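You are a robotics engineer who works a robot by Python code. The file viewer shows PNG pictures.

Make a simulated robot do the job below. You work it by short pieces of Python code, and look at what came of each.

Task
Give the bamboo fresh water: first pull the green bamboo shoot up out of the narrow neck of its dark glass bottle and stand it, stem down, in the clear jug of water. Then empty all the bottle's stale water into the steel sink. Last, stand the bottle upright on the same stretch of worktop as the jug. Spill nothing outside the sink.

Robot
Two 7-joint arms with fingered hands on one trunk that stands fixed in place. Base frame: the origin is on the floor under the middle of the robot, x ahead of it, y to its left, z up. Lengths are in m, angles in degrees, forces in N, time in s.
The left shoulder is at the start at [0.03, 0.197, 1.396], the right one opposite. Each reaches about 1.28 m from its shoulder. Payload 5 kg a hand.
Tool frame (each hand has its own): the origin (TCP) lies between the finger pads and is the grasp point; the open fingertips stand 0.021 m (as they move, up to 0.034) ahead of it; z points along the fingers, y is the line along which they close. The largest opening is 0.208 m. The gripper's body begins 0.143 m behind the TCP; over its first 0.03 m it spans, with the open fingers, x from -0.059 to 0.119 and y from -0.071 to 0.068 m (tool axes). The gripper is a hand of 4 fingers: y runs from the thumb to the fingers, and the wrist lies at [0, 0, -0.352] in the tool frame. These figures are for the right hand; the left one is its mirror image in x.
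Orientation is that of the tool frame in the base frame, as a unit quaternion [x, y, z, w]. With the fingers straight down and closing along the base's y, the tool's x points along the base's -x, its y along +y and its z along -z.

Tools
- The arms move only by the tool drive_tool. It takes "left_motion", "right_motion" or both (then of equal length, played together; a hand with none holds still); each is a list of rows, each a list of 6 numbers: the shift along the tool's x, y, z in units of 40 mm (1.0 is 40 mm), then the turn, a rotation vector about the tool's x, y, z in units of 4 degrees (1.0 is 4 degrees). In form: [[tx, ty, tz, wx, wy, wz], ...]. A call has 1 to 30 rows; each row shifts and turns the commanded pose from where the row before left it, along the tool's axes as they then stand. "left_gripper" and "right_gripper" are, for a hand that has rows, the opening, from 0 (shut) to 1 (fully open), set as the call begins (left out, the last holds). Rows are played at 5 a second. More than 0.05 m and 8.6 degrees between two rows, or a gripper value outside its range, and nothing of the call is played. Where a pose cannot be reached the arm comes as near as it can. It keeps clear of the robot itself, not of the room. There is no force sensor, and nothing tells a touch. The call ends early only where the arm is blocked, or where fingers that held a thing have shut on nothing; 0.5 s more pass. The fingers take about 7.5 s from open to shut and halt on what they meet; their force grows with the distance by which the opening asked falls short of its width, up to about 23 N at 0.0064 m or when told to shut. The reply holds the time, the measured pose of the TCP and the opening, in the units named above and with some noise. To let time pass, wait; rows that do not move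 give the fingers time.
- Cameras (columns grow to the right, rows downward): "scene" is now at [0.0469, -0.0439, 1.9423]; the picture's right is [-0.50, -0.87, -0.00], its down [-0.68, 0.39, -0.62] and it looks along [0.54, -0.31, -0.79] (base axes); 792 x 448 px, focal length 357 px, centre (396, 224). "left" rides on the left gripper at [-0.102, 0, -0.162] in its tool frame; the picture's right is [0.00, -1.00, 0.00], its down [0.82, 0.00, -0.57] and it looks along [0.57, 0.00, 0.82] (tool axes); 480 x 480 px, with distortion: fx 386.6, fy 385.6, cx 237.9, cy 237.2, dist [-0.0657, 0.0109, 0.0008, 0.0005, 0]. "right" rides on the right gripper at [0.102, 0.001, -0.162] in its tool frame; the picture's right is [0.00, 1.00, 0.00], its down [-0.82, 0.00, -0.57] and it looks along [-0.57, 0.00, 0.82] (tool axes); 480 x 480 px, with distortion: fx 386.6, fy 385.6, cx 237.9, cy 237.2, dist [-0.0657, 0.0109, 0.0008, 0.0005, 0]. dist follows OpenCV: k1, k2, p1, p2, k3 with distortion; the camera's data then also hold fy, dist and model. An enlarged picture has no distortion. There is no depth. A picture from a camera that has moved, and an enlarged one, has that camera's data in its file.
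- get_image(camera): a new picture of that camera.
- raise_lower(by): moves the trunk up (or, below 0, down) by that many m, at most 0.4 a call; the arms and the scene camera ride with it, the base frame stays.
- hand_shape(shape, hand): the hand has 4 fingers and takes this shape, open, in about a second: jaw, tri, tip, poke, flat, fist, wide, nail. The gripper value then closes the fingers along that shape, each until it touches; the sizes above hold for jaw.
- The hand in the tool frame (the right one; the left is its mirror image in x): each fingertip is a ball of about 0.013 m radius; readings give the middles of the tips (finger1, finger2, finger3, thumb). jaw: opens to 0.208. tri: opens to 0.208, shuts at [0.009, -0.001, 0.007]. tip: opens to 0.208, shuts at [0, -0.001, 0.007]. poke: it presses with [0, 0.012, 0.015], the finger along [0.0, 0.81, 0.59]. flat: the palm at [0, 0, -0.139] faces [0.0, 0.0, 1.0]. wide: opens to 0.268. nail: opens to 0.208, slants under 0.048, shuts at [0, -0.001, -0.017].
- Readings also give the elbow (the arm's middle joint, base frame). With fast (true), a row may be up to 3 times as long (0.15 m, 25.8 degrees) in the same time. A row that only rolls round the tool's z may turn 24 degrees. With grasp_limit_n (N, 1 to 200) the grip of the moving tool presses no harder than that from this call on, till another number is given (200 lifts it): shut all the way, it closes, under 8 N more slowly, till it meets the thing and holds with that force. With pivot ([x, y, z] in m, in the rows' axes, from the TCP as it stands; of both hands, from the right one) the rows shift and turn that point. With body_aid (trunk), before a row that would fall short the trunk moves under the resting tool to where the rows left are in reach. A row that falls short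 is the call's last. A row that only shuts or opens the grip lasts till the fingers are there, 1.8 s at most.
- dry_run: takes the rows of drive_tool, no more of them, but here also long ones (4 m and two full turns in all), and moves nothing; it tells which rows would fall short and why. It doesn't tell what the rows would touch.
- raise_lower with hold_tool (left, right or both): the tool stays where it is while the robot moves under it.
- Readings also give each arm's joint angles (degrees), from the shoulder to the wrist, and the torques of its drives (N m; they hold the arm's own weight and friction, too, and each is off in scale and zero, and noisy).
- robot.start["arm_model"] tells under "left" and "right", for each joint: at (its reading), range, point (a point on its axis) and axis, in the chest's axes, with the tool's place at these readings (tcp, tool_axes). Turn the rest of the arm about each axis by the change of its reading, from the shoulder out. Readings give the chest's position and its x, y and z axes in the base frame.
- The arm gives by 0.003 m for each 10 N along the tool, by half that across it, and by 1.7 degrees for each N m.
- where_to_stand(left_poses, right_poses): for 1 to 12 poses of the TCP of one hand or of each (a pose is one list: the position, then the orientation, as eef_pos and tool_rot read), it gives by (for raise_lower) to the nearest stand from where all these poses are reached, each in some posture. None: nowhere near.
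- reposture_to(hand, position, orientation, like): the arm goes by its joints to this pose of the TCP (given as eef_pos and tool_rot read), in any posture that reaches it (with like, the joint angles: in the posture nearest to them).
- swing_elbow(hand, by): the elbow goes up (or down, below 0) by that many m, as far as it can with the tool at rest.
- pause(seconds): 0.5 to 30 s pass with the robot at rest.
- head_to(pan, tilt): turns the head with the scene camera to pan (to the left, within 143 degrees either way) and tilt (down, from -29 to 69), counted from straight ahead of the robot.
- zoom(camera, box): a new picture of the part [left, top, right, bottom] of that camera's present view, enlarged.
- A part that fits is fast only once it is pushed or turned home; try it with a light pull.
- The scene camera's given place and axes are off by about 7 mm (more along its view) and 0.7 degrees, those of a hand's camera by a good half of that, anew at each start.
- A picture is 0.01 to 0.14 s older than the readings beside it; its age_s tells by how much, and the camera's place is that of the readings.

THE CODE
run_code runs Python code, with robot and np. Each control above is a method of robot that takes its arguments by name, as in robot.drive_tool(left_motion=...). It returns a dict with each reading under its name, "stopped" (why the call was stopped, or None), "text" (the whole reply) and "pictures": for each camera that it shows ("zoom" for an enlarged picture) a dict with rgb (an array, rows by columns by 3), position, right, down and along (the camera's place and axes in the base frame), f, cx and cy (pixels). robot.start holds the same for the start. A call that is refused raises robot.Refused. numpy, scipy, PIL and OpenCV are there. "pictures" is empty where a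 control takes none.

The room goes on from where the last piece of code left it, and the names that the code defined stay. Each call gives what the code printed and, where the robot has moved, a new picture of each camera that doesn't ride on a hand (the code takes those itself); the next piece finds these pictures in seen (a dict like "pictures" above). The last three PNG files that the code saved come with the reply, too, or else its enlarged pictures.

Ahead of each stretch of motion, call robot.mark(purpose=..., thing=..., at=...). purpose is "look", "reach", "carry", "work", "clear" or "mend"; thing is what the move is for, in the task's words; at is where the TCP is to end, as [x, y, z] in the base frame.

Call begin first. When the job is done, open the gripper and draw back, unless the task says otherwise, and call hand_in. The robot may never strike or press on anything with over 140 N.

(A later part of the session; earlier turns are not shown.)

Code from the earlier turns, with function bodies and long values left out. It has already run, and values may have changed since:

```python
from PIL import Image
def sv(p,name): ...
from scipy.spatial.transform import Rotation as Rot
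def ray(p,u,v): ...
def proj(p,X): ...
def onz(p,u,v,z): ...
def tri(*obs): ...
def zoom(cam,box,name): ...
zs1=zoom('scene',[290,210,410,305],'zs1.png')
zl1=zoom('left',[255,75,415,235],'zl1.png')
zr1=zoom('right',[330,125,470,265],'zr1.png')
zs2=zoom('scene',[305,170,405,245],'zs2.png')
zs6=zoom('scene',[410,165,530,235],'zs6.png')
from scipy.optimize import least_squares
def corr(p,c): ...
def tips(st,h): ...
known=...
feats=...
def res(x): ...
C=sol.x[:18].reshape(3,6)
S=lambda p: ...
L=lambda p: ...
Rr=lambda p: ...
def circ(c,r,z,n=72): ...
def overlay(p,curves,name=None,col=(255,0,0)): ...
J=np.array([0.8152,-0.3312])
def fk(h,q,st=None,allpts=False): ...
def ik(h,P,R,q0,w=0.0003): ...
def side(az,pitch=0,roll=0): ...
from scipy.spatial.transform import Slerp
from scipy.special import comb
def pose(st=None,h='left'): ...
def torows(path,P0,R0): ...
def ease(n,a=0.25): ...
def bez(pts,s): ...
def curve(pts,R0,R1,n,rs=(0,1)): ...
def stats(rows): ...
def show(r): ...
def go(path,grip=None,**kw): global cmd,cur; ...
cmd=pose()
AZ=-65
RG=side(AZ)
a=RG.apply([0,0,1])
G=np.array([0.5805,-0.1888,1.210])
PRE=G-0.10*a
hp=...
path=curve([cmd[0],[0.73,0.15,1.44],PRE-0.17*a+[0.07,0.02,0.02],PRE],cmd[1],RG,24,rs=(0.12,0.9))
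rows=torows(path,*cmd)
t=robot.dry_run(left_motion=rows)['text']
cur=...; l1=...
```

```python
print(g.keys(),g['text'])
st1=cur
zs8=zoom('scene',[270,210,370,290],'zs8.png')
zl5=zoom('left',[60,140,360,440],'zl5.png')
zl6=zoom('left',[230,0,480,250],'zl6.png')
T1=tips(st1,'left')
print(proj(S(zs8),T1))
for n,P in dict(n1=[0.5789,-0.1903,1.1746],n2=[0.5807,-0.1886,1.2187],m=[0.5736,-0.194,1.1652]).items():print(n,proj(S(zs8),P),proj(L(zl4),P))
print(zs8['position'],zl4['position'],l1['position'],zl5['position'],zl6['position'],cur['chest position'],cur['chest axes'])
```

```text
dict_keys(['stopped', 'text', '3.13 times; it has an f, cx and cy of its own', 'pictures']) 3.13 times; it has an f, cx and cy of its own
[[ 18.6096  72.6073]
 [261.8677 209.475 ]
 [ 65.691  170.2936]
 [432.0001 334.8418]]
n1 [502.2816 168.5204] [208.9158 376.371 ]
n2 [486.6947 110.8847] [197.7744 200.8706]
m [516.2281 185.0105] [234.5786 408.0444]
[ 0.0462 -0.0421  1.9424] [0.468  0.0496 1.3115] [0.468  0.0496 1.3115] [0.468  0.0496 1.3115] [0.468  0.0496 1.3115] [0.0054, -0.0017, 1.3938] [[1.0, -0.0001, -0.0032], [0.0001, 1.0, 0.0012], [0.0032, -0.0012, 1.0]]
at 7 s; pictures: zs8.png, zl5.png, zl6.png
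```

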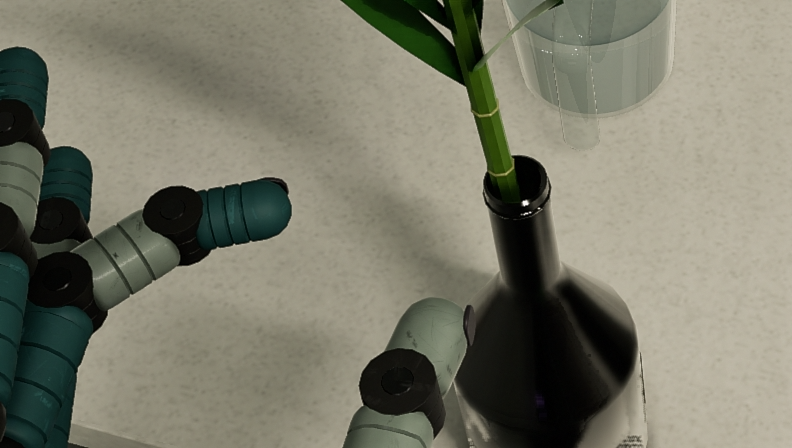

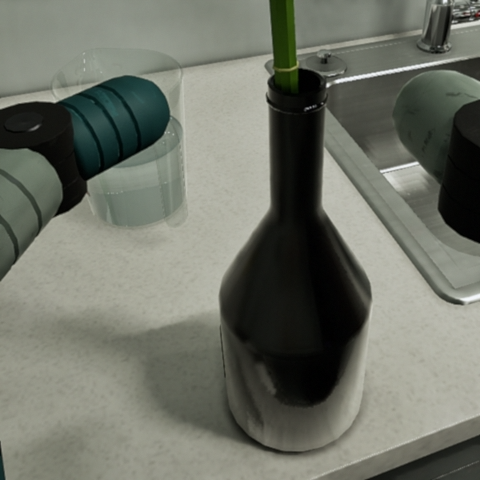

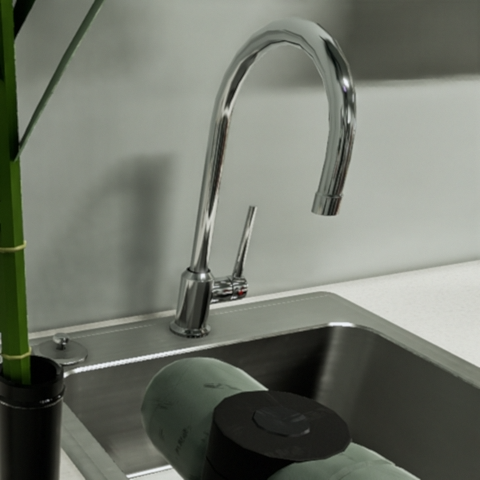

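```python
known+= [(0,zs8,(261,208),T1[1]),(0,zs8,(434,332),T1[3]),(0,zs8,(18,76),T1[0]),(1,zl5,(135,110),T1[1]),(1,zl5,(436,113),T1[3])]
feats['mouth']+=[(0,zs8,(518,183)),(1,zl4,(240,387))]
feats['node1']+=[(0,zs8,(502,168)),(1,zl4,(217,354))]
feats['node2']=[(0,zs1,(328,92)),(1,zl1,(238,374)),(0,zs8,(486,109)),(1,zl4,(206,173))]
feats['knob']+=[(1,zl4,(296,328))]
feats['lever']+=[(1,zl6,(252,207))]
feats['sinkFL']+=[(1,zl5,(458,305))]
feats['sinkBL']+=[(1,zl4,(177,349))]
feats['ftip']=[(0,zs6,(632,277)),(1,zl6,(325,211))]
names=list(feats)
X0=np.array([tri(*[(p,*uv) for c,p,uv in feats[n]])[0] for n in names])
sol=least_squares(res,np.r_[C.ravel(),X0.ravel()],loss='soft_l1')
C=sol.x[:18].reshape(3,6);CS,CL,CR=C;print(C[:,:3],np.degrees(C[:,3:]),sol.cost)
F=dict(zip(names,sol.x[18:].reshape(-1,3)))
for n in F:print(n,F[n])
print(sol.fun.round(1))
P,R=pose()
for n in ['mouth','node1','node2']:print(n,R.inv().apply(F[n]-P))
B=F['mouth'][:2];ZT=F['sinkFL'][2]
cv=[circ(B,0.015,F['mouth'][2]),circ(B,0.015,1.085),circ(B,0.049,1.02),circ(B,0.049,ZT),circ(J,0.059,1.05),circ(J,0.049,ZT)]
overlay(L(zl5),cv,'o1.png')
```

```text
[[ 0.0002  0.0007 -0.002 ]
 [ 0.0014  0.0035 -0.0058]
 [ 0.0027  0.0015  0.0008]] [[-0.4269  0.766  -0.8471]
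 [ 0.1538 -0.0533  0.7604]
 [-0.1358  0.118   0.3809]] 14.783447601221175
mouth [ 0.5728 -0.1921  1.1694]
node1 [ 0.5776 -0.1886  1.1791]
sinkFL [ 0.4805 -0.3255  0.9083]
sinkBL [ 0.8396 -0.6784  0.9084]
knob [ 0.7516 -0.6945  0.9362]
lever [ 0.5754 -0.8826  1.0639]
cornerBL [ 1.4102 -0.133   0.9089]
spout [ 0.8809 -0.3675  1.0518]
htip [ 0.7359 -0.2846  0.9347]
node2 [ 0.5791 -0.1871  1.2241]
ftip [ 0.4849 -0.7003  1.1152]
[ 0.   0.1 -0.3 -0.9  1.5 -1.7  0.5  1.2 -1.9  0.5 -0.2  2.5  0.9  0.5
  0.3 -0.5  0.4  1.3  0.3 -0.1  1.   0.5 -0.3  0.2  0.  -0.1  0.1 -0.5
 -0.  -0.   0.5  0.6 -0.   0.9  0.3 -0.6 -1.3 -0.2  0.1  0.9 -0.9 -0.2
  0.2 -0.6 -1.1  0.1  0.7 -0.1 -0.4 -0.4  0.1 -0.1 -0.5 -0.2  0.4  0.1
  0.7  0.8 -0.7  0.5 -0.6 -0.7  1.  -0.7  0.3  0.2  0.2  0.6  0.1 -0.2
  0.  -0.1 -0.1  0.   0.2  0.1  0.  -0.  -0.2 -0.1 -0.5  0.4 -0.4 -0.1
  0.   0.   0.   0.   0.   0.8  0.3 -0.1  0.2  0.2 -0.1 -0.1 -0.2 -0.4
 -0.3 -0.3  0.4 -0.1 -0.1 -0.4  0.2  0.2 -0.  -0.3]
mouth [ 0.0385 -0.0091  0.1021]
node1 [ 0.0289 -0.0032  0.101 ]
node2 [-0.0162 -0.0008  0.1003]
at 7 s; pictures: o1.png
```

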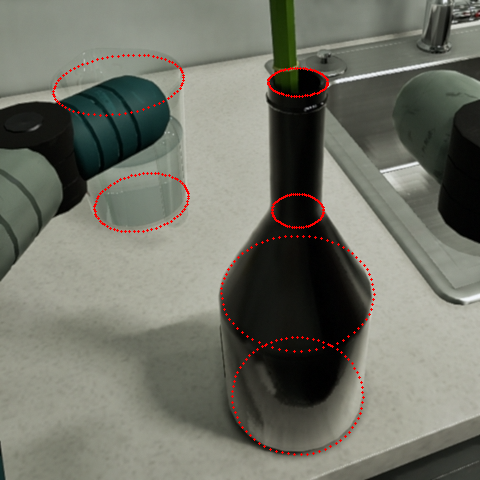

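```python
def align(u,v):
    u=np.array(u,float)/np.linalg.norm(u);v=np.array(v,float)/np.linalg.norm(v);c=np.cross(u,v);s=np.linalg.norm(c)
    return Rot.from_rotvec(c/s*np.arctan2(s,u@v)) if s>1e-9 else Rot.identity()
sd=F['node2']-F['node1'];sd/=np.linalg.norm(sd);print(sd)
GS=F['node1']+sd*(1.213-F['node1'][2])/sd[2]
RG1=align([0,0,1],sd)*RG
G=GS-RG1.apply([0,-0.001,0.0055])
robot.mark(purpose='reach',thing='green bamboo shoot',at=G.tolist())
go(curve([cmd[0],G],cmd[1],RG1,8),0.16)
zl7=zoom('left',[140,130,340,330],'zl7.png')
zs9=zoom('scene',[295,205,375,265],'zs9.png')
print(proj(S(zs9),tips(cur,'left')),proj(L(zl7),tips(cur,'left')))
for n in ['mouth','node1','node2']:print(n,proj(S(zs9),F[n]),proj(L(zl7),F[n]))
```

```text
[0.0341 0.0326 0.9989]
8 rows max 0.014000098431874435 0.4090366116671699
stopped None t 9.4
left_eef_pos [0.5773, -0.1795, 1.2125]
left_tool_rot [0.363, 0.597, -0.398, 0.594]
left_finger_gap 0.0335
left_fingertips [[-0.0366, 0.161, -0.0161], [-0.0005, 0.0297, 0.008], [0.037, 0.1636, -0.0192], [-0.0001, -0.0319, 0.0052]]
left_joint angles [12.0, 54.4, 10.3, 133.9, 114.2, 68.5, -107.4]
left_joint torques [-11.15, -32.72, 11.5, 2.26, -1.57, 6.63, -0.41]
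left_elbow [0.4389, 0.3536, 1.5986]
err [-0.      0.0025 -0.0004] [ 0.1641 -0.4468  0.037 ]
[[ -6.8639 -27.7691]
 [338.4734 159.496 ]
 [ 38.4582 107.5126]
 [469.1692 248.0214]] [[-692.0387   91.8449]
 [  84.7494  190.6468]
 [-520.9181  406.3269]
 [ 363.6137  195.892 ]]
mouth [440.5244 282.6141] [251.748  340.5784]
node1 [422.6021 260.9222] [229.4988 311.9556]
node2 [402.3056 182.1002] [227.1088 145.7461]
at 9 s; pictures: scene, zl7.png, zs9.png
```

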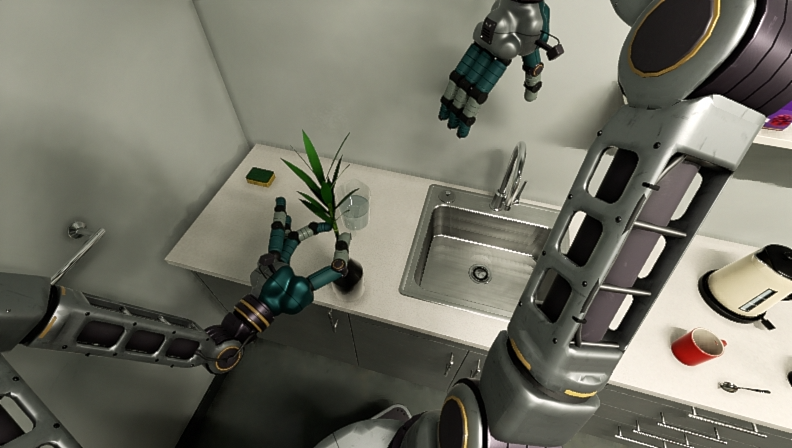

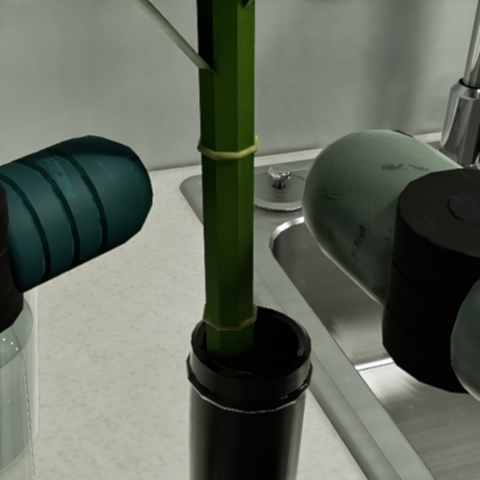

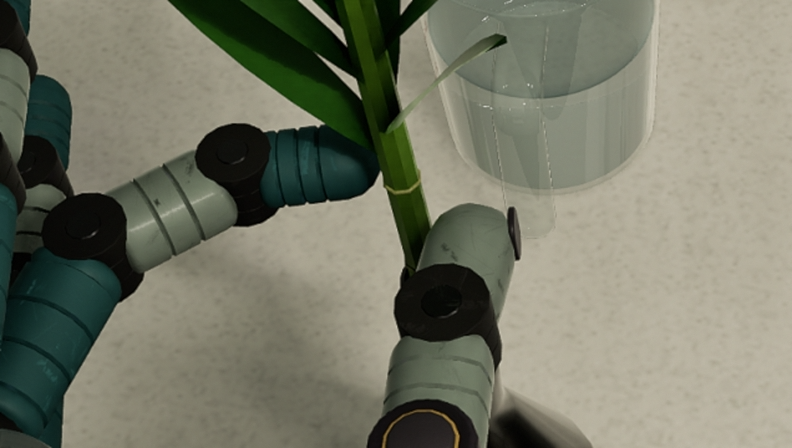

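```python
G2=cmd[0]+RG1.apply([0,0,0.0018])
robot.mark(purpose='reach',thing='green bamboo shoot',at=G2.tolist())
go([(G2,RG1),(G2,RG1),(G2,RG1),(G2,RG1)],0.0,grasp_limit_n=14)
zl8=zoom('left',[140,130,340,330],'zl8.png')
zs10=zoom('scene',[295,205,375,265],'zs10.png')
```

```text
4 rows max 0.001800000000000019 7.111936473907612e-15
stopped None t 10.7
left_eef_pos [0.5778, -0.1813, 1.2136]
left_tool_rot [0.365, 0.597, -0.397, 0.594]
left_finger_gap 0.0059
left_fingertips [[-0.0377, 0.1578, -0.0131], [0.0, 0.0151, 0.0096], [0.037, 0.1636, -0.0192], [0.0005, -0.0222, 0.0063]]
left_joint angles [11.8, 54.5, 10.4, 133.9, 114.6, 68.5, -107.5]
left_joint torques [-10.62, -33.43, 11.07, -0.42, -1.71, 6.72, -0.22]
left_elbow [0.4369, 0.3568, 1.5974]
err [-0.0003  0.0024  0.0007] [ 0.231  -0.3142  0.2424]
at 11 s; pictures: scene, zl8.png, zs10.png
```

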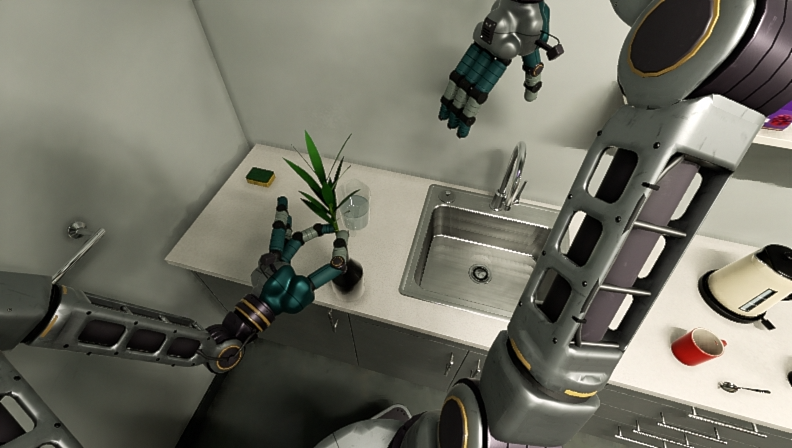

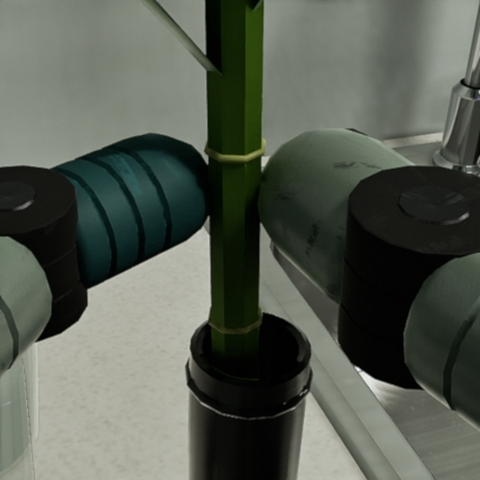

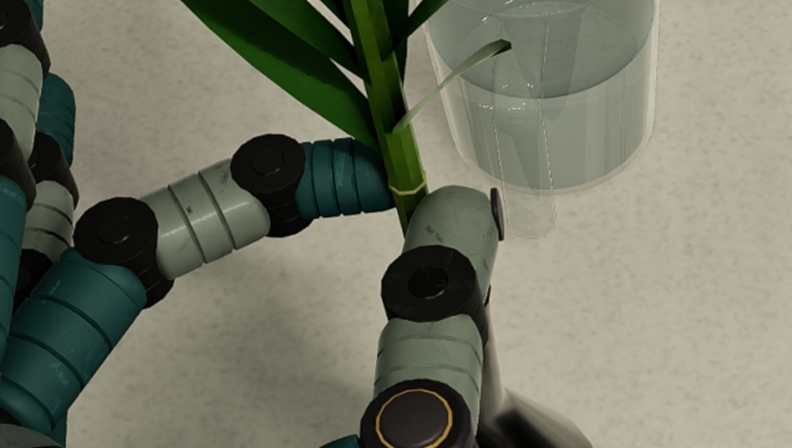

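```python
P,R=pose();ST=np.array([0,-0.0025,0.0065]);OFF=np.array([-0.0002,0.0024,0])
print(P+R.apply(ST))
U1=np.r_[B+[0.0005,0.0005],1.313]-RG.apply(ST)-OFF
robot.mark(purpose='work',thing='green bamboo shoot',at=(U1+[0,0,0.2]).tolist())
go(curve([cmd[0],U1-[0,0,0.07],U1],cmd[1],RG,9,rs=(0,0.6)))
l2=robot.get_image(camera='left')['pictures']['left'];sv(l2,'l2.png')
zs11=zoom('scene',[260,170,420,305],'zs11.png')
```

```text
[ 0.5783 -0.1882  1.2138]
9 rows max 0.013541304836900392 0.6079147330823433
stopped None t 13.0
left_eef_pos [0.5729, -0.1848, 1.3122]
left_tool_rot [0.381, 0.595, -0.379, 0.598]
left_finger_gap 0.0098
left_fingertips [[-0.0369, 0.1263, 0.0044], [-0.0004, 0.0143, 0.0074], [0.0367, 0.1238, 0.0057], [0.0004, -0.0212, 0.0057]]
left_joint angles [9.3, 40.2, 14.6, 139.3, 119.4, 63.3, -102.6]
left_joint torques [-10.36, -31.78, 9.64, -6.39, -1.15, 7.53, -0.22]
left_elbow [0.3639, 0.3518, 1.6994]
err [-0.0001  0.0023 -0.0008] [-0.0017 -0.1179  0.2672]
at 13 s; pictures: scene, l2.png, zs11.png
```

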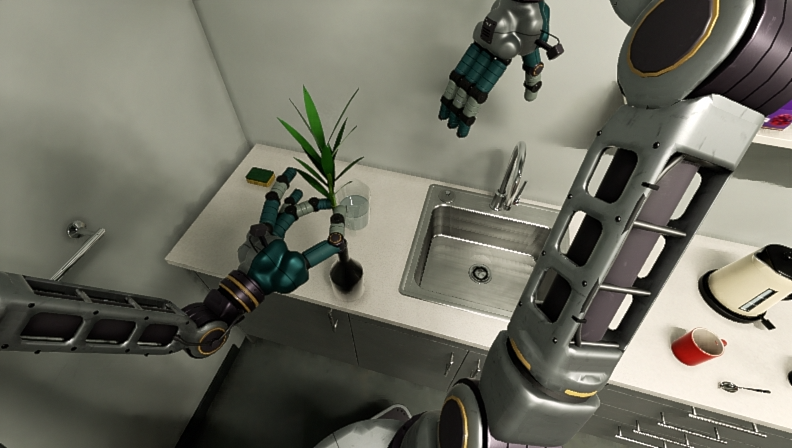

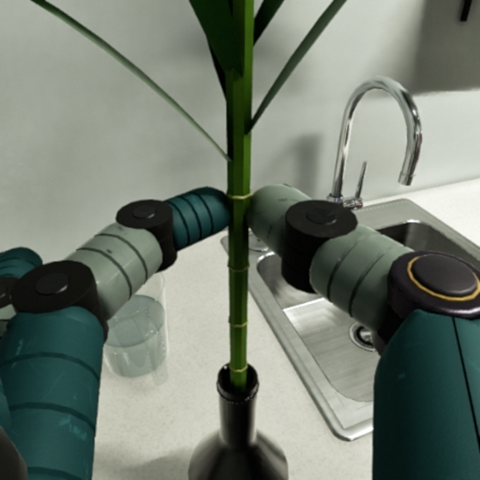

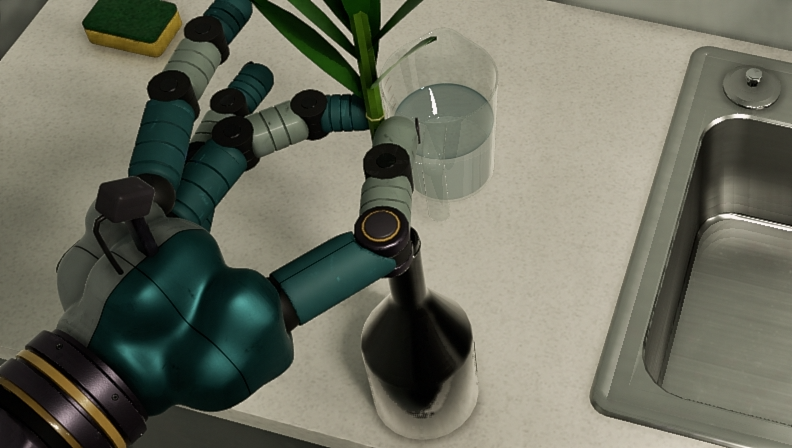

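```python
U2=U1+[0,0,0.19]
path=curve([cmd[0],U2],cmd[1],RG,11)
t=robot.dry_run(left_motion=torows(path,*cmd))['text'];print(t)
robot.mark(purpose='work',thing='green bamboo shoot',at=U2.tolist())
go(path)
l3=robot.get_image(camera='left')['pictures']['left'];sv(l3,'l3.png')
zl9=zoom('left',[180,360,300,480],'zl9.png')
zs12=zoom('scene',[260,130,420,300],'zs12.png')
```

```text
every row is in reach
left fingertips at the last pose, as now bent (base frame): [[0.688, -0.136, 1.541], [0.588, -0.186, 1.503], [0.687, -0.138, 1.467], [0.555, -0.198, 1.503]]
11 rows max 0.020983792773463517 0.0
stopped None t 15.8
left_eef_pos [0.5724, -0.1848, 1.5039]
left_tool_rot [0.381, 0.595, -0.38, 0.598]
left_finger_gap 0.0098
left_fingertips [[-0.0369, 0.1263, 0.0044], [-0.0004, 0.0143, 0.0074], [0.0367, 0.1238, 0.0057], [0.0004, -0.0212, 0.0057]]
left_joint angles [5.8, 14.9, 21.1, 138.4, 118.8, 51.8, -76.8]
left_joint torques [-6.75, -24.88, 7.6, -18.48, 0.59, 7.41, -0.29]
left_elbow [0.1903, 0.3507, 1.8178]
err [-0.0006  0.0023  0.0009] [ 0.0666 -0.1614  0.1988]
at 16 s; pictures: scene, l3.png, zl9.png, zs12.png
```

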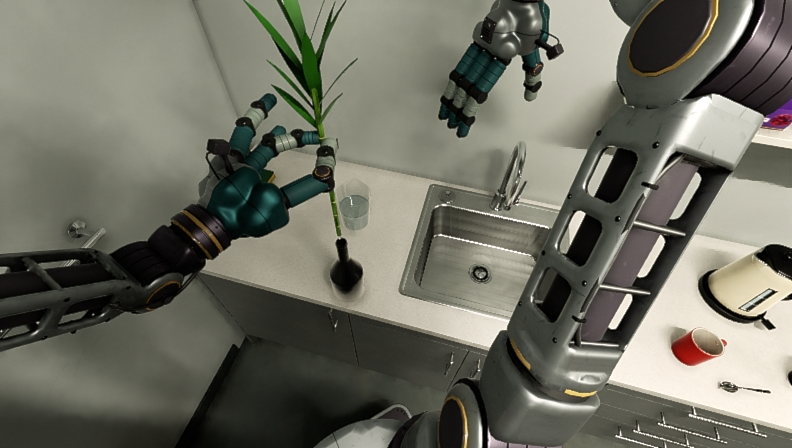

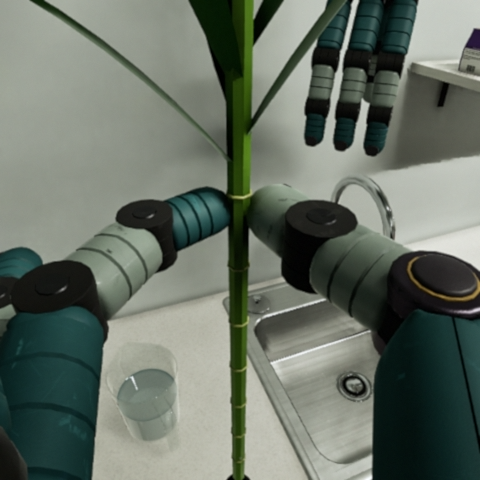

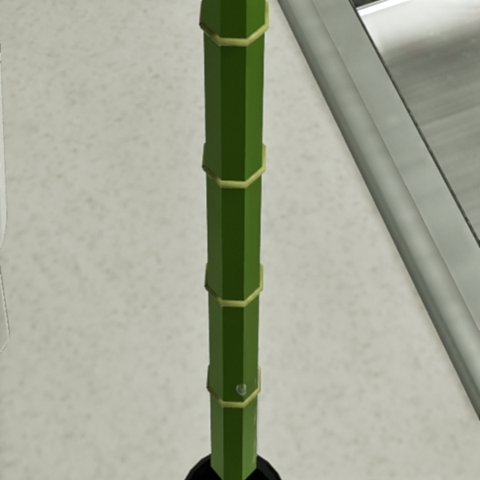

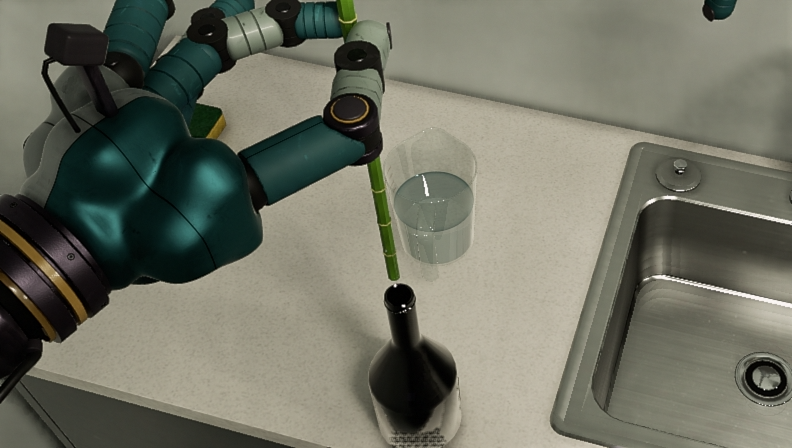

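```python
zs13=zoom('scene',[310,190,380,260],'zs13.png')
zl10=zoom('left',[80,330,210,460],'zl10.png')
zl9=zoom('left',[180,360,300,480],'zl9.png')
P,R=pose()
foot,e=tri((S(zs12),394,276),(L(zl9),233,470));print(foot,e,R.inv().apply(foot-P))
nd,e=tri((S(zs12),390,252),(L(zl9),233,386));print(nd,e,R.inv().apply(nd-P))
w,e=tri((S(zs2),391,219),(Rr(zr1),210,248));print(w,e);J=w[:2]
cv=[circ(J,0.059,1.051),circ(J,0.052,w[2]),circ(J,0.049,ZT)]
a1=overlay(S(zs2),cv);b=overlay(L(zl10),cv);c=overlay(Rr(zr1),cv)
Image.fromarray(np.hstack([np.pad(a1[:,200:600],((0,32),(0,0),(0,0))),b,c])).save('o1.png')
sv(zs13,'zs13.png')
```

```text
[ 0.5734 -0.1894  1.2015] [0.0031, 0.0031] [ 0.3024 -0.0021  0.0038]
[ 0.5737 -0.1906  1.2397] [0.0022, 0.0022] [ 0.2642 -0.0021  0.0051]
[ 0.8143 -0.3313  0.9892] [0.0002, 0.0002]
at 16 s; pictures: zl9.png, o1.png, zs13.png
```

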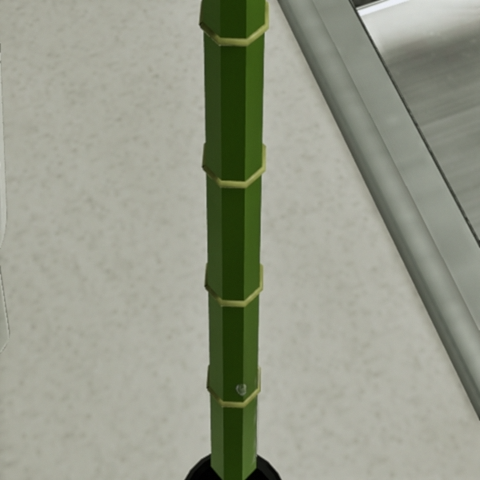

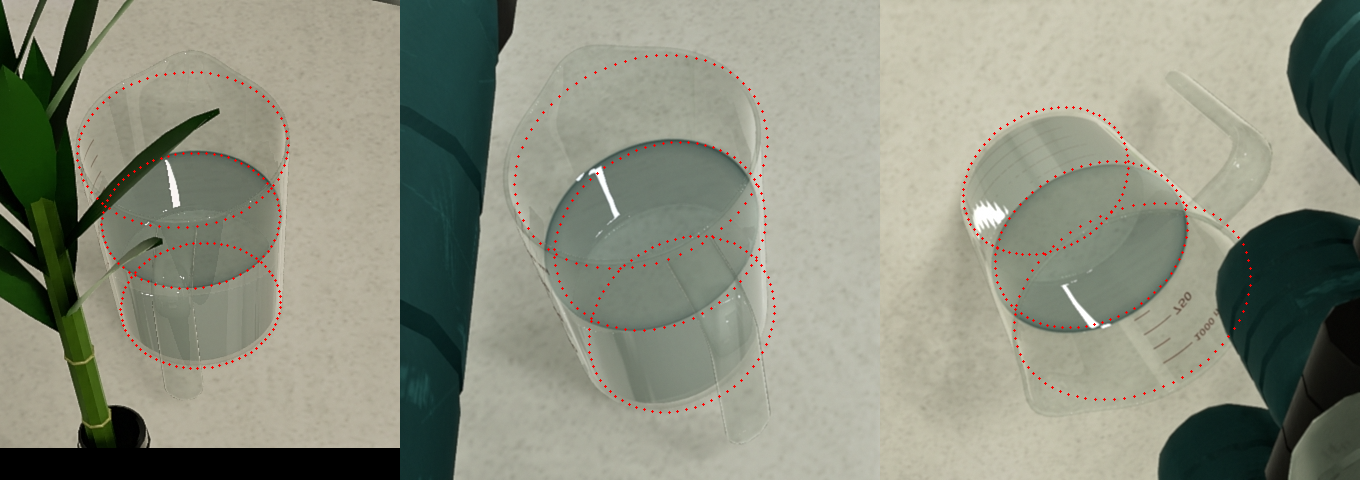

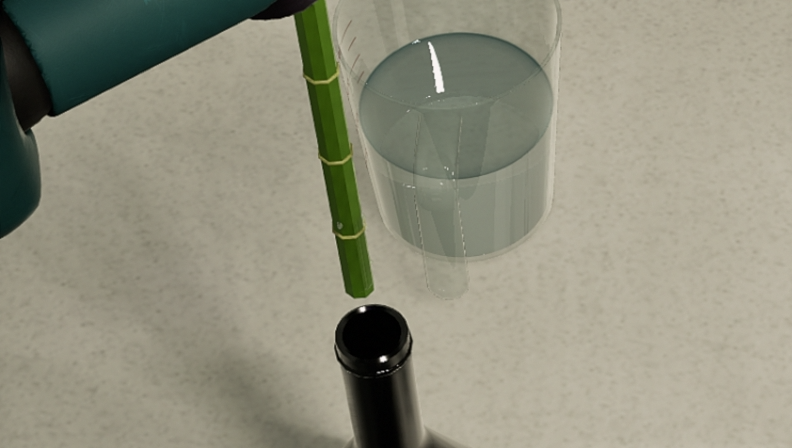

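```python
FT=np.array([0.300,-0.002,0.005]);J=np.array([0.8155,-0.331])
lv=RG.apply([0,1,0])
f0=cmd[0]+OFF+RG.apply(FT)
fe=np.r_[J,0.935]-0.008*lv
fp=curve([f0,np.r_[J*0.7+0.3*f0[:2],1.23],np.r_[J,1.24],np.r_[J,1.12],fe],RG,side(AZ,0,-20),24,rs=(0.35,1.0))
path=[(p-r.apply(FT)-OFF,r) for p,r in fp]
for p,r in fp:
    u=r.apply([-1,0,0]);x=p+u*(1.051-p[2])/u[2]
    print(p,np.linalg.norm(x[:2]-J).round(3))
t=robot.dry_run(left_motion=torows(path,*cmd))['text'];print(t)
if 'every row' in t:
    robot.mark(purpose='carry',thing='green bamboo shoot',at=path[-1][0].tolist())
    go(path)
    l4=robot.get_image(camera='left')['pictures']['left'];sv(l4,'l4.png')
    zs14=zoom('scene',[305,170,405,245],'zs14.png')
    zr4=zoom('right',[330,125,470,265],'zr4.png')
    P,R=pose();f=P+R.apply(FT);print(f,proj(S(zs14),f),proj(Rr(zr4),f))
```

```text
[ 0.576  -0.1917  1.2035] 0.277
[ 0.5845 -0.1967  1.2048] 0.267
[ 0.598  -0.2045  1.2069] 0.252
[ 0.6156 -0.2148  1.2096] 0.231
[ 0.6361 -0.2267  1.2125] 0.208
[ 0.6581 -0.2395  1.2151] 0.182
[ 0.6805 -0.2525  1.2169] 0.156
[ 0.7028 -0.2655  1.2174] 0.13
[ 0.7251 -0.2785  1.2158] 0.105
[ 0.747  -0.2913  1.2107] 0.082
[ 0.7673 -0.3033  1.2001] 0.061
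[ 0.7839 -0.3132  1.1831] 0.043
[ 0.7955 -0.3203  1.1612] 0.031
[ 0.8027 -0.3249  1.1368] 0.023
[ 0.8069 -0.328   1.1114] 0.018
[ 0.8093 -0.33    1.0858] 0.012
[ 0.8104 -0.3313  1.0599] 0.007
[ 0.8108 -0.3323  1.0341] 0.001
[ 0.8105 -0.333   1.0084] 0.007
[ 0.81   -0.3335  0.9845] 0.014
[ 0.8093 -0.3339  0.964 ] 0.022
[ 0.8088 -0.3341  0.9483] 0.028
[ 0.8084 -0.3343  0.9384] 0.033
[ 0.8082 -0.3344  0.935 ] 0.034
every row is in reach
left fingertips at the last pose, as now bent (base frame): [[1.022, -0.235, 1.21], [0.916, -0.288, 1.213], [0.998, -0.247, 1.141], [0.885, -0.299, 1.225]]
24 rows max 0.030977458254070764 1.5649644002901042
stopped None t 21.1
left_eef_pos [0.9014, -0.2853, 1.2179]
left_tool_rot [0.272, 0.651, -0.476, 0.524]
left_finger_gap 0.0061
left_fingertips [[-0.0366, 0.1242, 0.0066], [0.0015, 0.0065, 0.0051], [0.0367, 0.1238, 0.0057], [-0.0002, -0.0171, 0.0044]]
left_joint angles [4.7, 69.9, 18.5, 81.3, 99.9, 46.1, -53.3]
left_joint torques [-16.66, -46.91, 15.63, -13.57, 0.74, 6.85, -0.04]
left_elbow [0.4963, 0.261, 1.503]
err [0.0004 0.0028 0.0017] [-0.0024 -0.2061  0.4243]
[ 0.8112 -0.3341  0.9359] [404.4828 277.2899] [174.3237 199.5043]
at 21 s; pictures: scene, l4.png, zs14.png, zr4.png
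```

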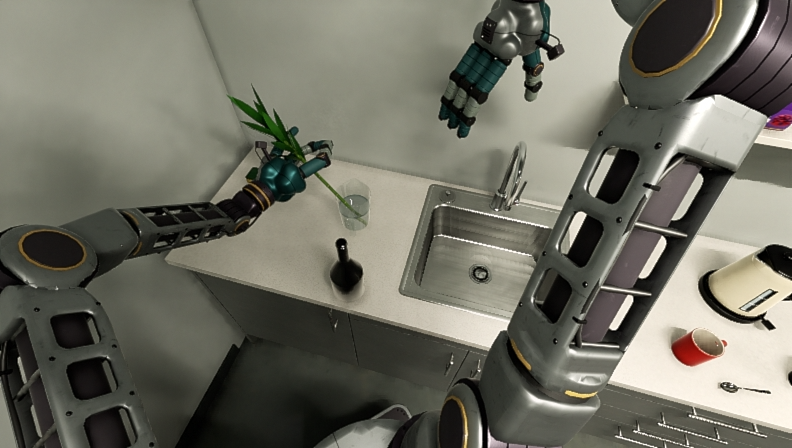

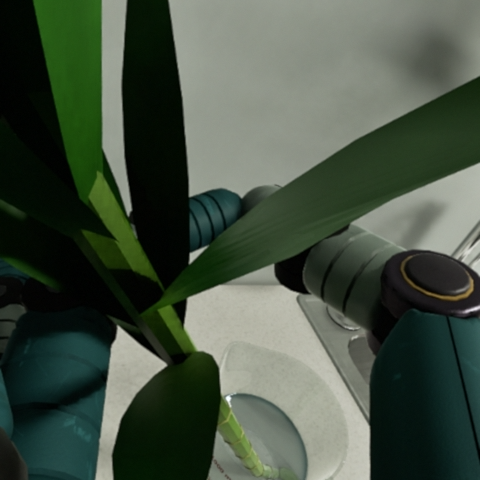

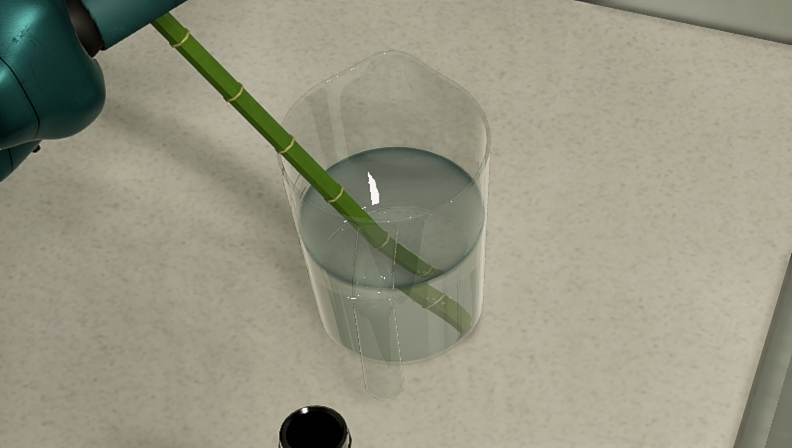

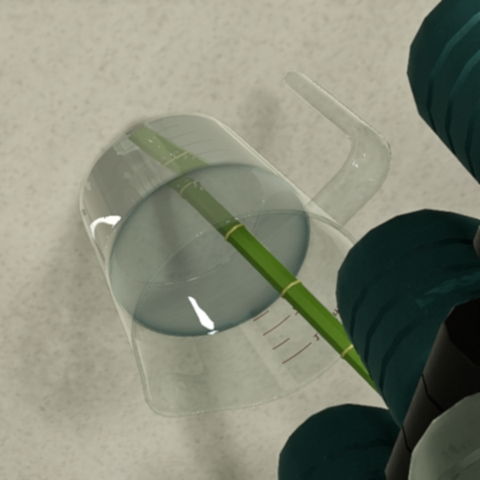

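```python
zs15=zoom('scene',[210,80,390,235],'zs15.png')
r1=robot.get_image(camera='right')['pictures']['right'];sv(r1,'r1.png')
l5=robot.get_image(camera='left')['pictures']['left'];sv(l5,'l5.png')
P,R=pose()
N=[]
for s_,r_ in [((336,194),(232,232)),((286,145),(289,288)),((233,92),(349,351))]:
    X,e=tri((S(zs14),*s_),(Rr(zr4),*r_));N.append(X);print(X,e,R.inv().apply(X-P))
N=np.array(N);u=N[2]-N[0];u/=np.linalg.norm(u);print(u,np.degrees(np.arccos(u[2])),np.degrees(np.arctan2(u[1],u[0])))
for s_ in np.arange(-0.13,0.35,0.04):
    X=N[0]+s_*u;print(round(s_,2),X,R.inv().apply(X-P),proj(L(l4),X),proj(S(zs15),X))
```

```text
[ 0.8217 -0.3122  0.9929] [0.0179, 0.0179] [ 0.24   -0.0034 -0.0102]
[ 0.8365 -0.2914  1.0303] [0.0184, 0.0184] [ 0.1972  0.005  -0.0226]
[ 0.853  -0.2706  1.0678] [0.0186, 0.0186] [ 0.1539  0.0148 -0.0343]
[0.3436 0.4552 0.8214] 34.771785275680976 52.94702723315975
-0.13 [ 0.777  -0.3713  0.8861] [ 0.3626 -0.0293  0.0241] [263.1469 478.8096] [599.5707 426.0349]
-0.09 [ 0.7908 -0.3531  0.919 ] [ 0.3249 -0.0213  0.0135] [257.2711 473.7347] [580.734  408.1778]
-0.05 [ 0.8045 -0.3349  0.9518] [ 0.2871 -0.0133  0.003 ] [250.3981 467.7858] [561.1714 389.6327]
-0.01 [ 0.8183 -0.3167  0.9847] [ 0.2494 -0.0054 -0.0076] [242.2522 460.7172] [540.8402 370.3589]
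0.03 [ 0.832  -0.2985  1.0176] [ 0.2116  0.0026 -0.0181] [232.4465 452.1822] [519.6941 350.3126]
0.07 [ 0.8458 -0.2803  1.0504] [ 0.1739  0.0106 -0.0287] [220.4219 441.6756] [497.6832 329.4464]
0.11 [ 0.8595 -0.2621  1.0833] [ 0.1361  0.0186 -0.0392] [205.3398 428.4339] [474.7533 307.7091]
0.15 [ 0.8732 -0.2439  1.1161] [ 0.0984  0.0266 -0.0498] [185.8872 411.2478] [450.8457 285.0448]
0.19 [ 0.887  -0.2257  1.149 ] [ 0.0607  0.0345 -0.0603] [159.8965 388.0923] [425.8963 261.3931]
0.23 [ 0.9007 -0.2075  1.1818] [ 0.0229  0.0425 -0.0709] [123.5491 355.33  ] [399.8357 236.6878]
0.27 [ 0.9145 -0.1893  1.2147] [-0.0148  0.0505 -0.0815] [ 69.5636 305.8308] [372.5879 210.8571]
0.31 [ 0.9282 -0.1711  1.2476] [-0.0526  0.0585 -0.092 ] [-17.3098 224.0544] [344.0698 183.8222]
at 21 s; pictures: zs15.png, r1.png, l5.png
```

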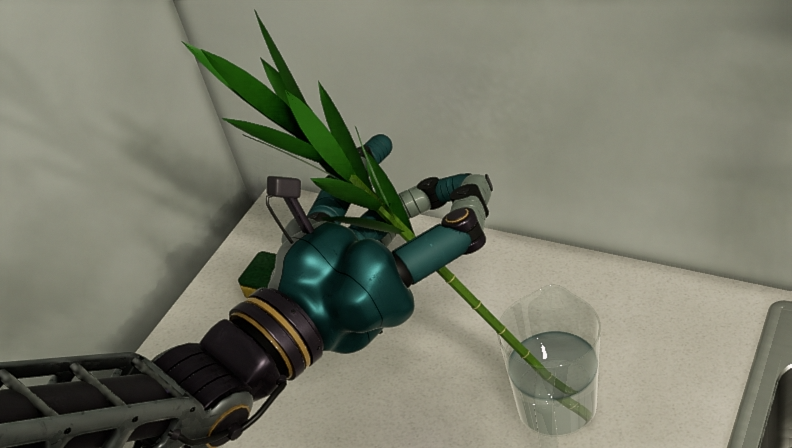

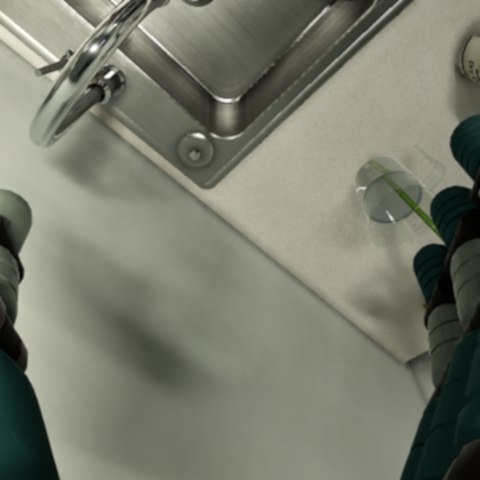

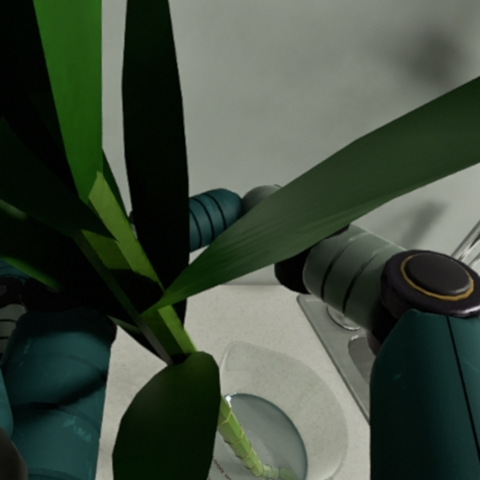

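```python
obs=[(S(zs14),(336,194)),(S(zs14),(286,145)),(S(zs14),(233,92)),(S(zs14),(179,37)),(S(zs15),(407,233)),(S(zs15),(356,180)),
(Rr(zr4),(232,232)),(Rr(zr4),(289,288)),(Rr(zr4),(349,351)),(L(l5),(228,425)),(L(l5),(175,340)),(L(l5),(90,205))]
def fitline(obs,x0):
    def f(x):
        p=np.r_[x[:2],1.05];u=np.r_[x[2:],1];u/=np.linalg.norm(u);r=[]
        for c,uv in obs:
            o,d=ray(c,*uv);n=np.cross(u,d);n/=np.linalg.norm(n);r.append((p-o)@n)
        return r
    s=least_squares(f,x0);u=np.r_[s.x[2:],1];return np.r_[s.x[:2],1.05],u/np.linalg.norm(u),s.fun
p0,u,e=fitline(obs,[0.85,-0.29,0.4,0.4]);print(p0,u,e,np.degrees(np.arccos(u[2])),np.degrees(np.arctan2(u[1],u[0])))
print('rim off',p0[:2]-J,np.linalg.norm(p0[:2]-J));ft=p0+u*(0.917-1.05)/u[2];print('foot',ft[:2]-J,np.linalg.norm(ft[:2]-J))
for s_ in np.arange(0.2,0.62,0.04):
    X=ft+s_*u;print(round(s_,2),X,R.inv().apply(X-P))
```

```text
[ 0.8295 -0.2865  1.05  ] [0.3068 0.4243 0.852 ] [ 0.0009 -0.     -0.0005 -0.0006  0.0001  0.0005  0.0004 -0.0005 -0.
 -0.0003  0.0002 -0.0001] 31.575523881904243 54.1329112576915
rim off [0.014  0.0445] 0.046684804079467936
foot [-0.0339 -0.0217] 0.04026351263751631
0.2 [ 0.8429 -0.2678  1.0874] [ 0.1381  0.0008 -0.041 ]
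0.24 [ 0.8552 -0.2509  1.1215] [ 0.0998  0.0066 -0.0511]
0.28 [ 0.8675 -0.2339  1.1555] [ 0.0615  0.0124 -0.0611]
0.32 [ 0.8798 -0.2169  1.1896] [ 0.0233  0.0182 -0.0712]
0.36 [ 0.892  -0.1999  1.2237] [-0.015   0.024  -0.0813]
0.4 [ 0.9043 -0.183   1.2578] [-0.0533  0.0299 -0.0913]
0.44 [ 0.9166 -0.166   1.2919] [-0.0916  0.0357 -0.1014]
0.48 [ 0.9288 -0.149   1.3259] [-0.1298  0.0415 -0.1114]
0.52 [ 0.9411 -0.132   1.36  ] [-0.1681  0.0473 -0.1215]
0.56 [ 0.9534 -0.1151  1.3941] [-0.2064  0.0532 -0.1316]
0.6 [ 0.9657 -0.0981  1.4282] [-0.2446  0.059  -0.1416]
at 21 s; pictures: none, as the robot has not moved
```

```python
W1=cmd[0]+cmd[1].apply([0.05,0.01,-0.19])
robot.mark(purpose='clear',thing='green bamboo shoot',at=W1.tolist())
cur=robot.hand_shape(shape='jaw',hand='left');show(cur)
l6=robot.get_image(camera='left')['pictures']['left'];sv(l6,'l6.png')
zs16=zoom('scene',[210,80,390,235],'zs16.png');print(W1)
```

```text
stopped None t 22.2
left_eef_pos [0.901, -0.2855, 1.2177]
left_tool_rot [0.272, 0.652, -0.476, 0.524]
left_finger_gap 0.1988
left_fingertips [[-0.0372, 0.1171, 0.008], [-0.0003, 0.1135, 0.0089], [0.0371, 0.1168, 0.0081], [0.0003, -0.1122, 0.0092]]
left_joint angles [4.7, 69.8, 18.5, 81.4, 99.9, 45.9, -53.4]
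left_joint torques [-16.92, -49.34, 16.32, -13.02, 0.9, 6.8, 0.19]
left_elbow [0.4963, 0.261, 1.503]
[ 0.8138 -0.1191  1.1658]
at 22 s; pictures: scene, l6.png, zs16.png
```

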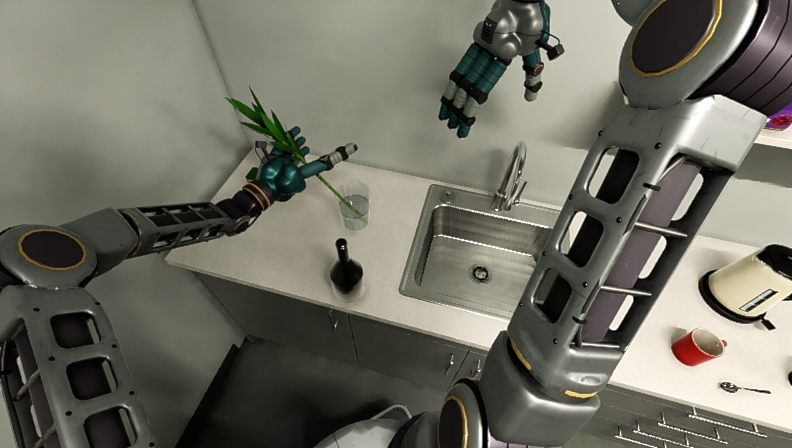

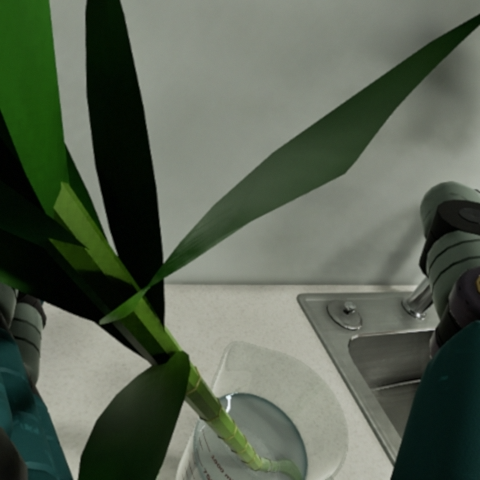

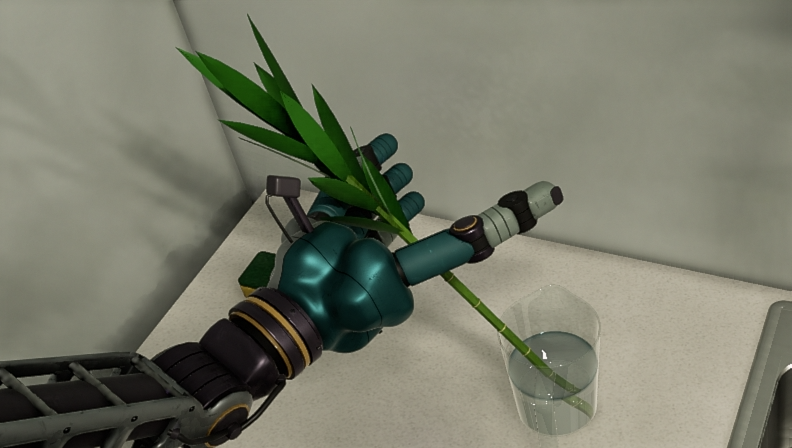

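```python
P0,R0=cmd
W1=P0+R0.apply([0.05,0.012,-0.17])
path=curve([P0,P0+R0.apply([0.04,0.008,-0.045]),W1],R0,R0,14)
robot.mark(purpose='clear',thing='green bamboo shoot',at=W1.tolist())
go(path)
l7=robot.get_image(camera='left')['pictures']['left'];sv(l7,'l7.png')
zs17=zoom('scene',[210,80,390,235],'zs17.png')
zr5=zoom('right',[330,125,470,265],'zr5.png')
```

```text
14 rows max 0.015689883165228027 3.1805546814635168e-15
stopped None t 25.4
left_eef_pos [0.8237, -0.1342, 1.1665]
left_tool_rot [0.272, 0.652, -0.475, 0.524]
left_finger_gap 0.2078
left_fingertips [[-0.0372, 0.1171, 0.008], [0.0004, 0.1173, 0.0079], [0.0371, 0.1168, 0.0081], [0.0004, -0.1193, 0.0057]]
left_joint angles [16.8, 63.8, 14.3, 96.6, 95.3, 55.7, -60.0]
left_joint torques [-17.12, -43.44, 14.88, -9.32, 0.52, 7.25, -0.11]
left_elbow [0.462, 0.3709, 1.5174]
err [-0.0002  0.0023  0.0014] [-0.132  -0.1153  0.453 ]
at 25 s; pictures: scene, l7.png, zs17.png, zr5.png
```

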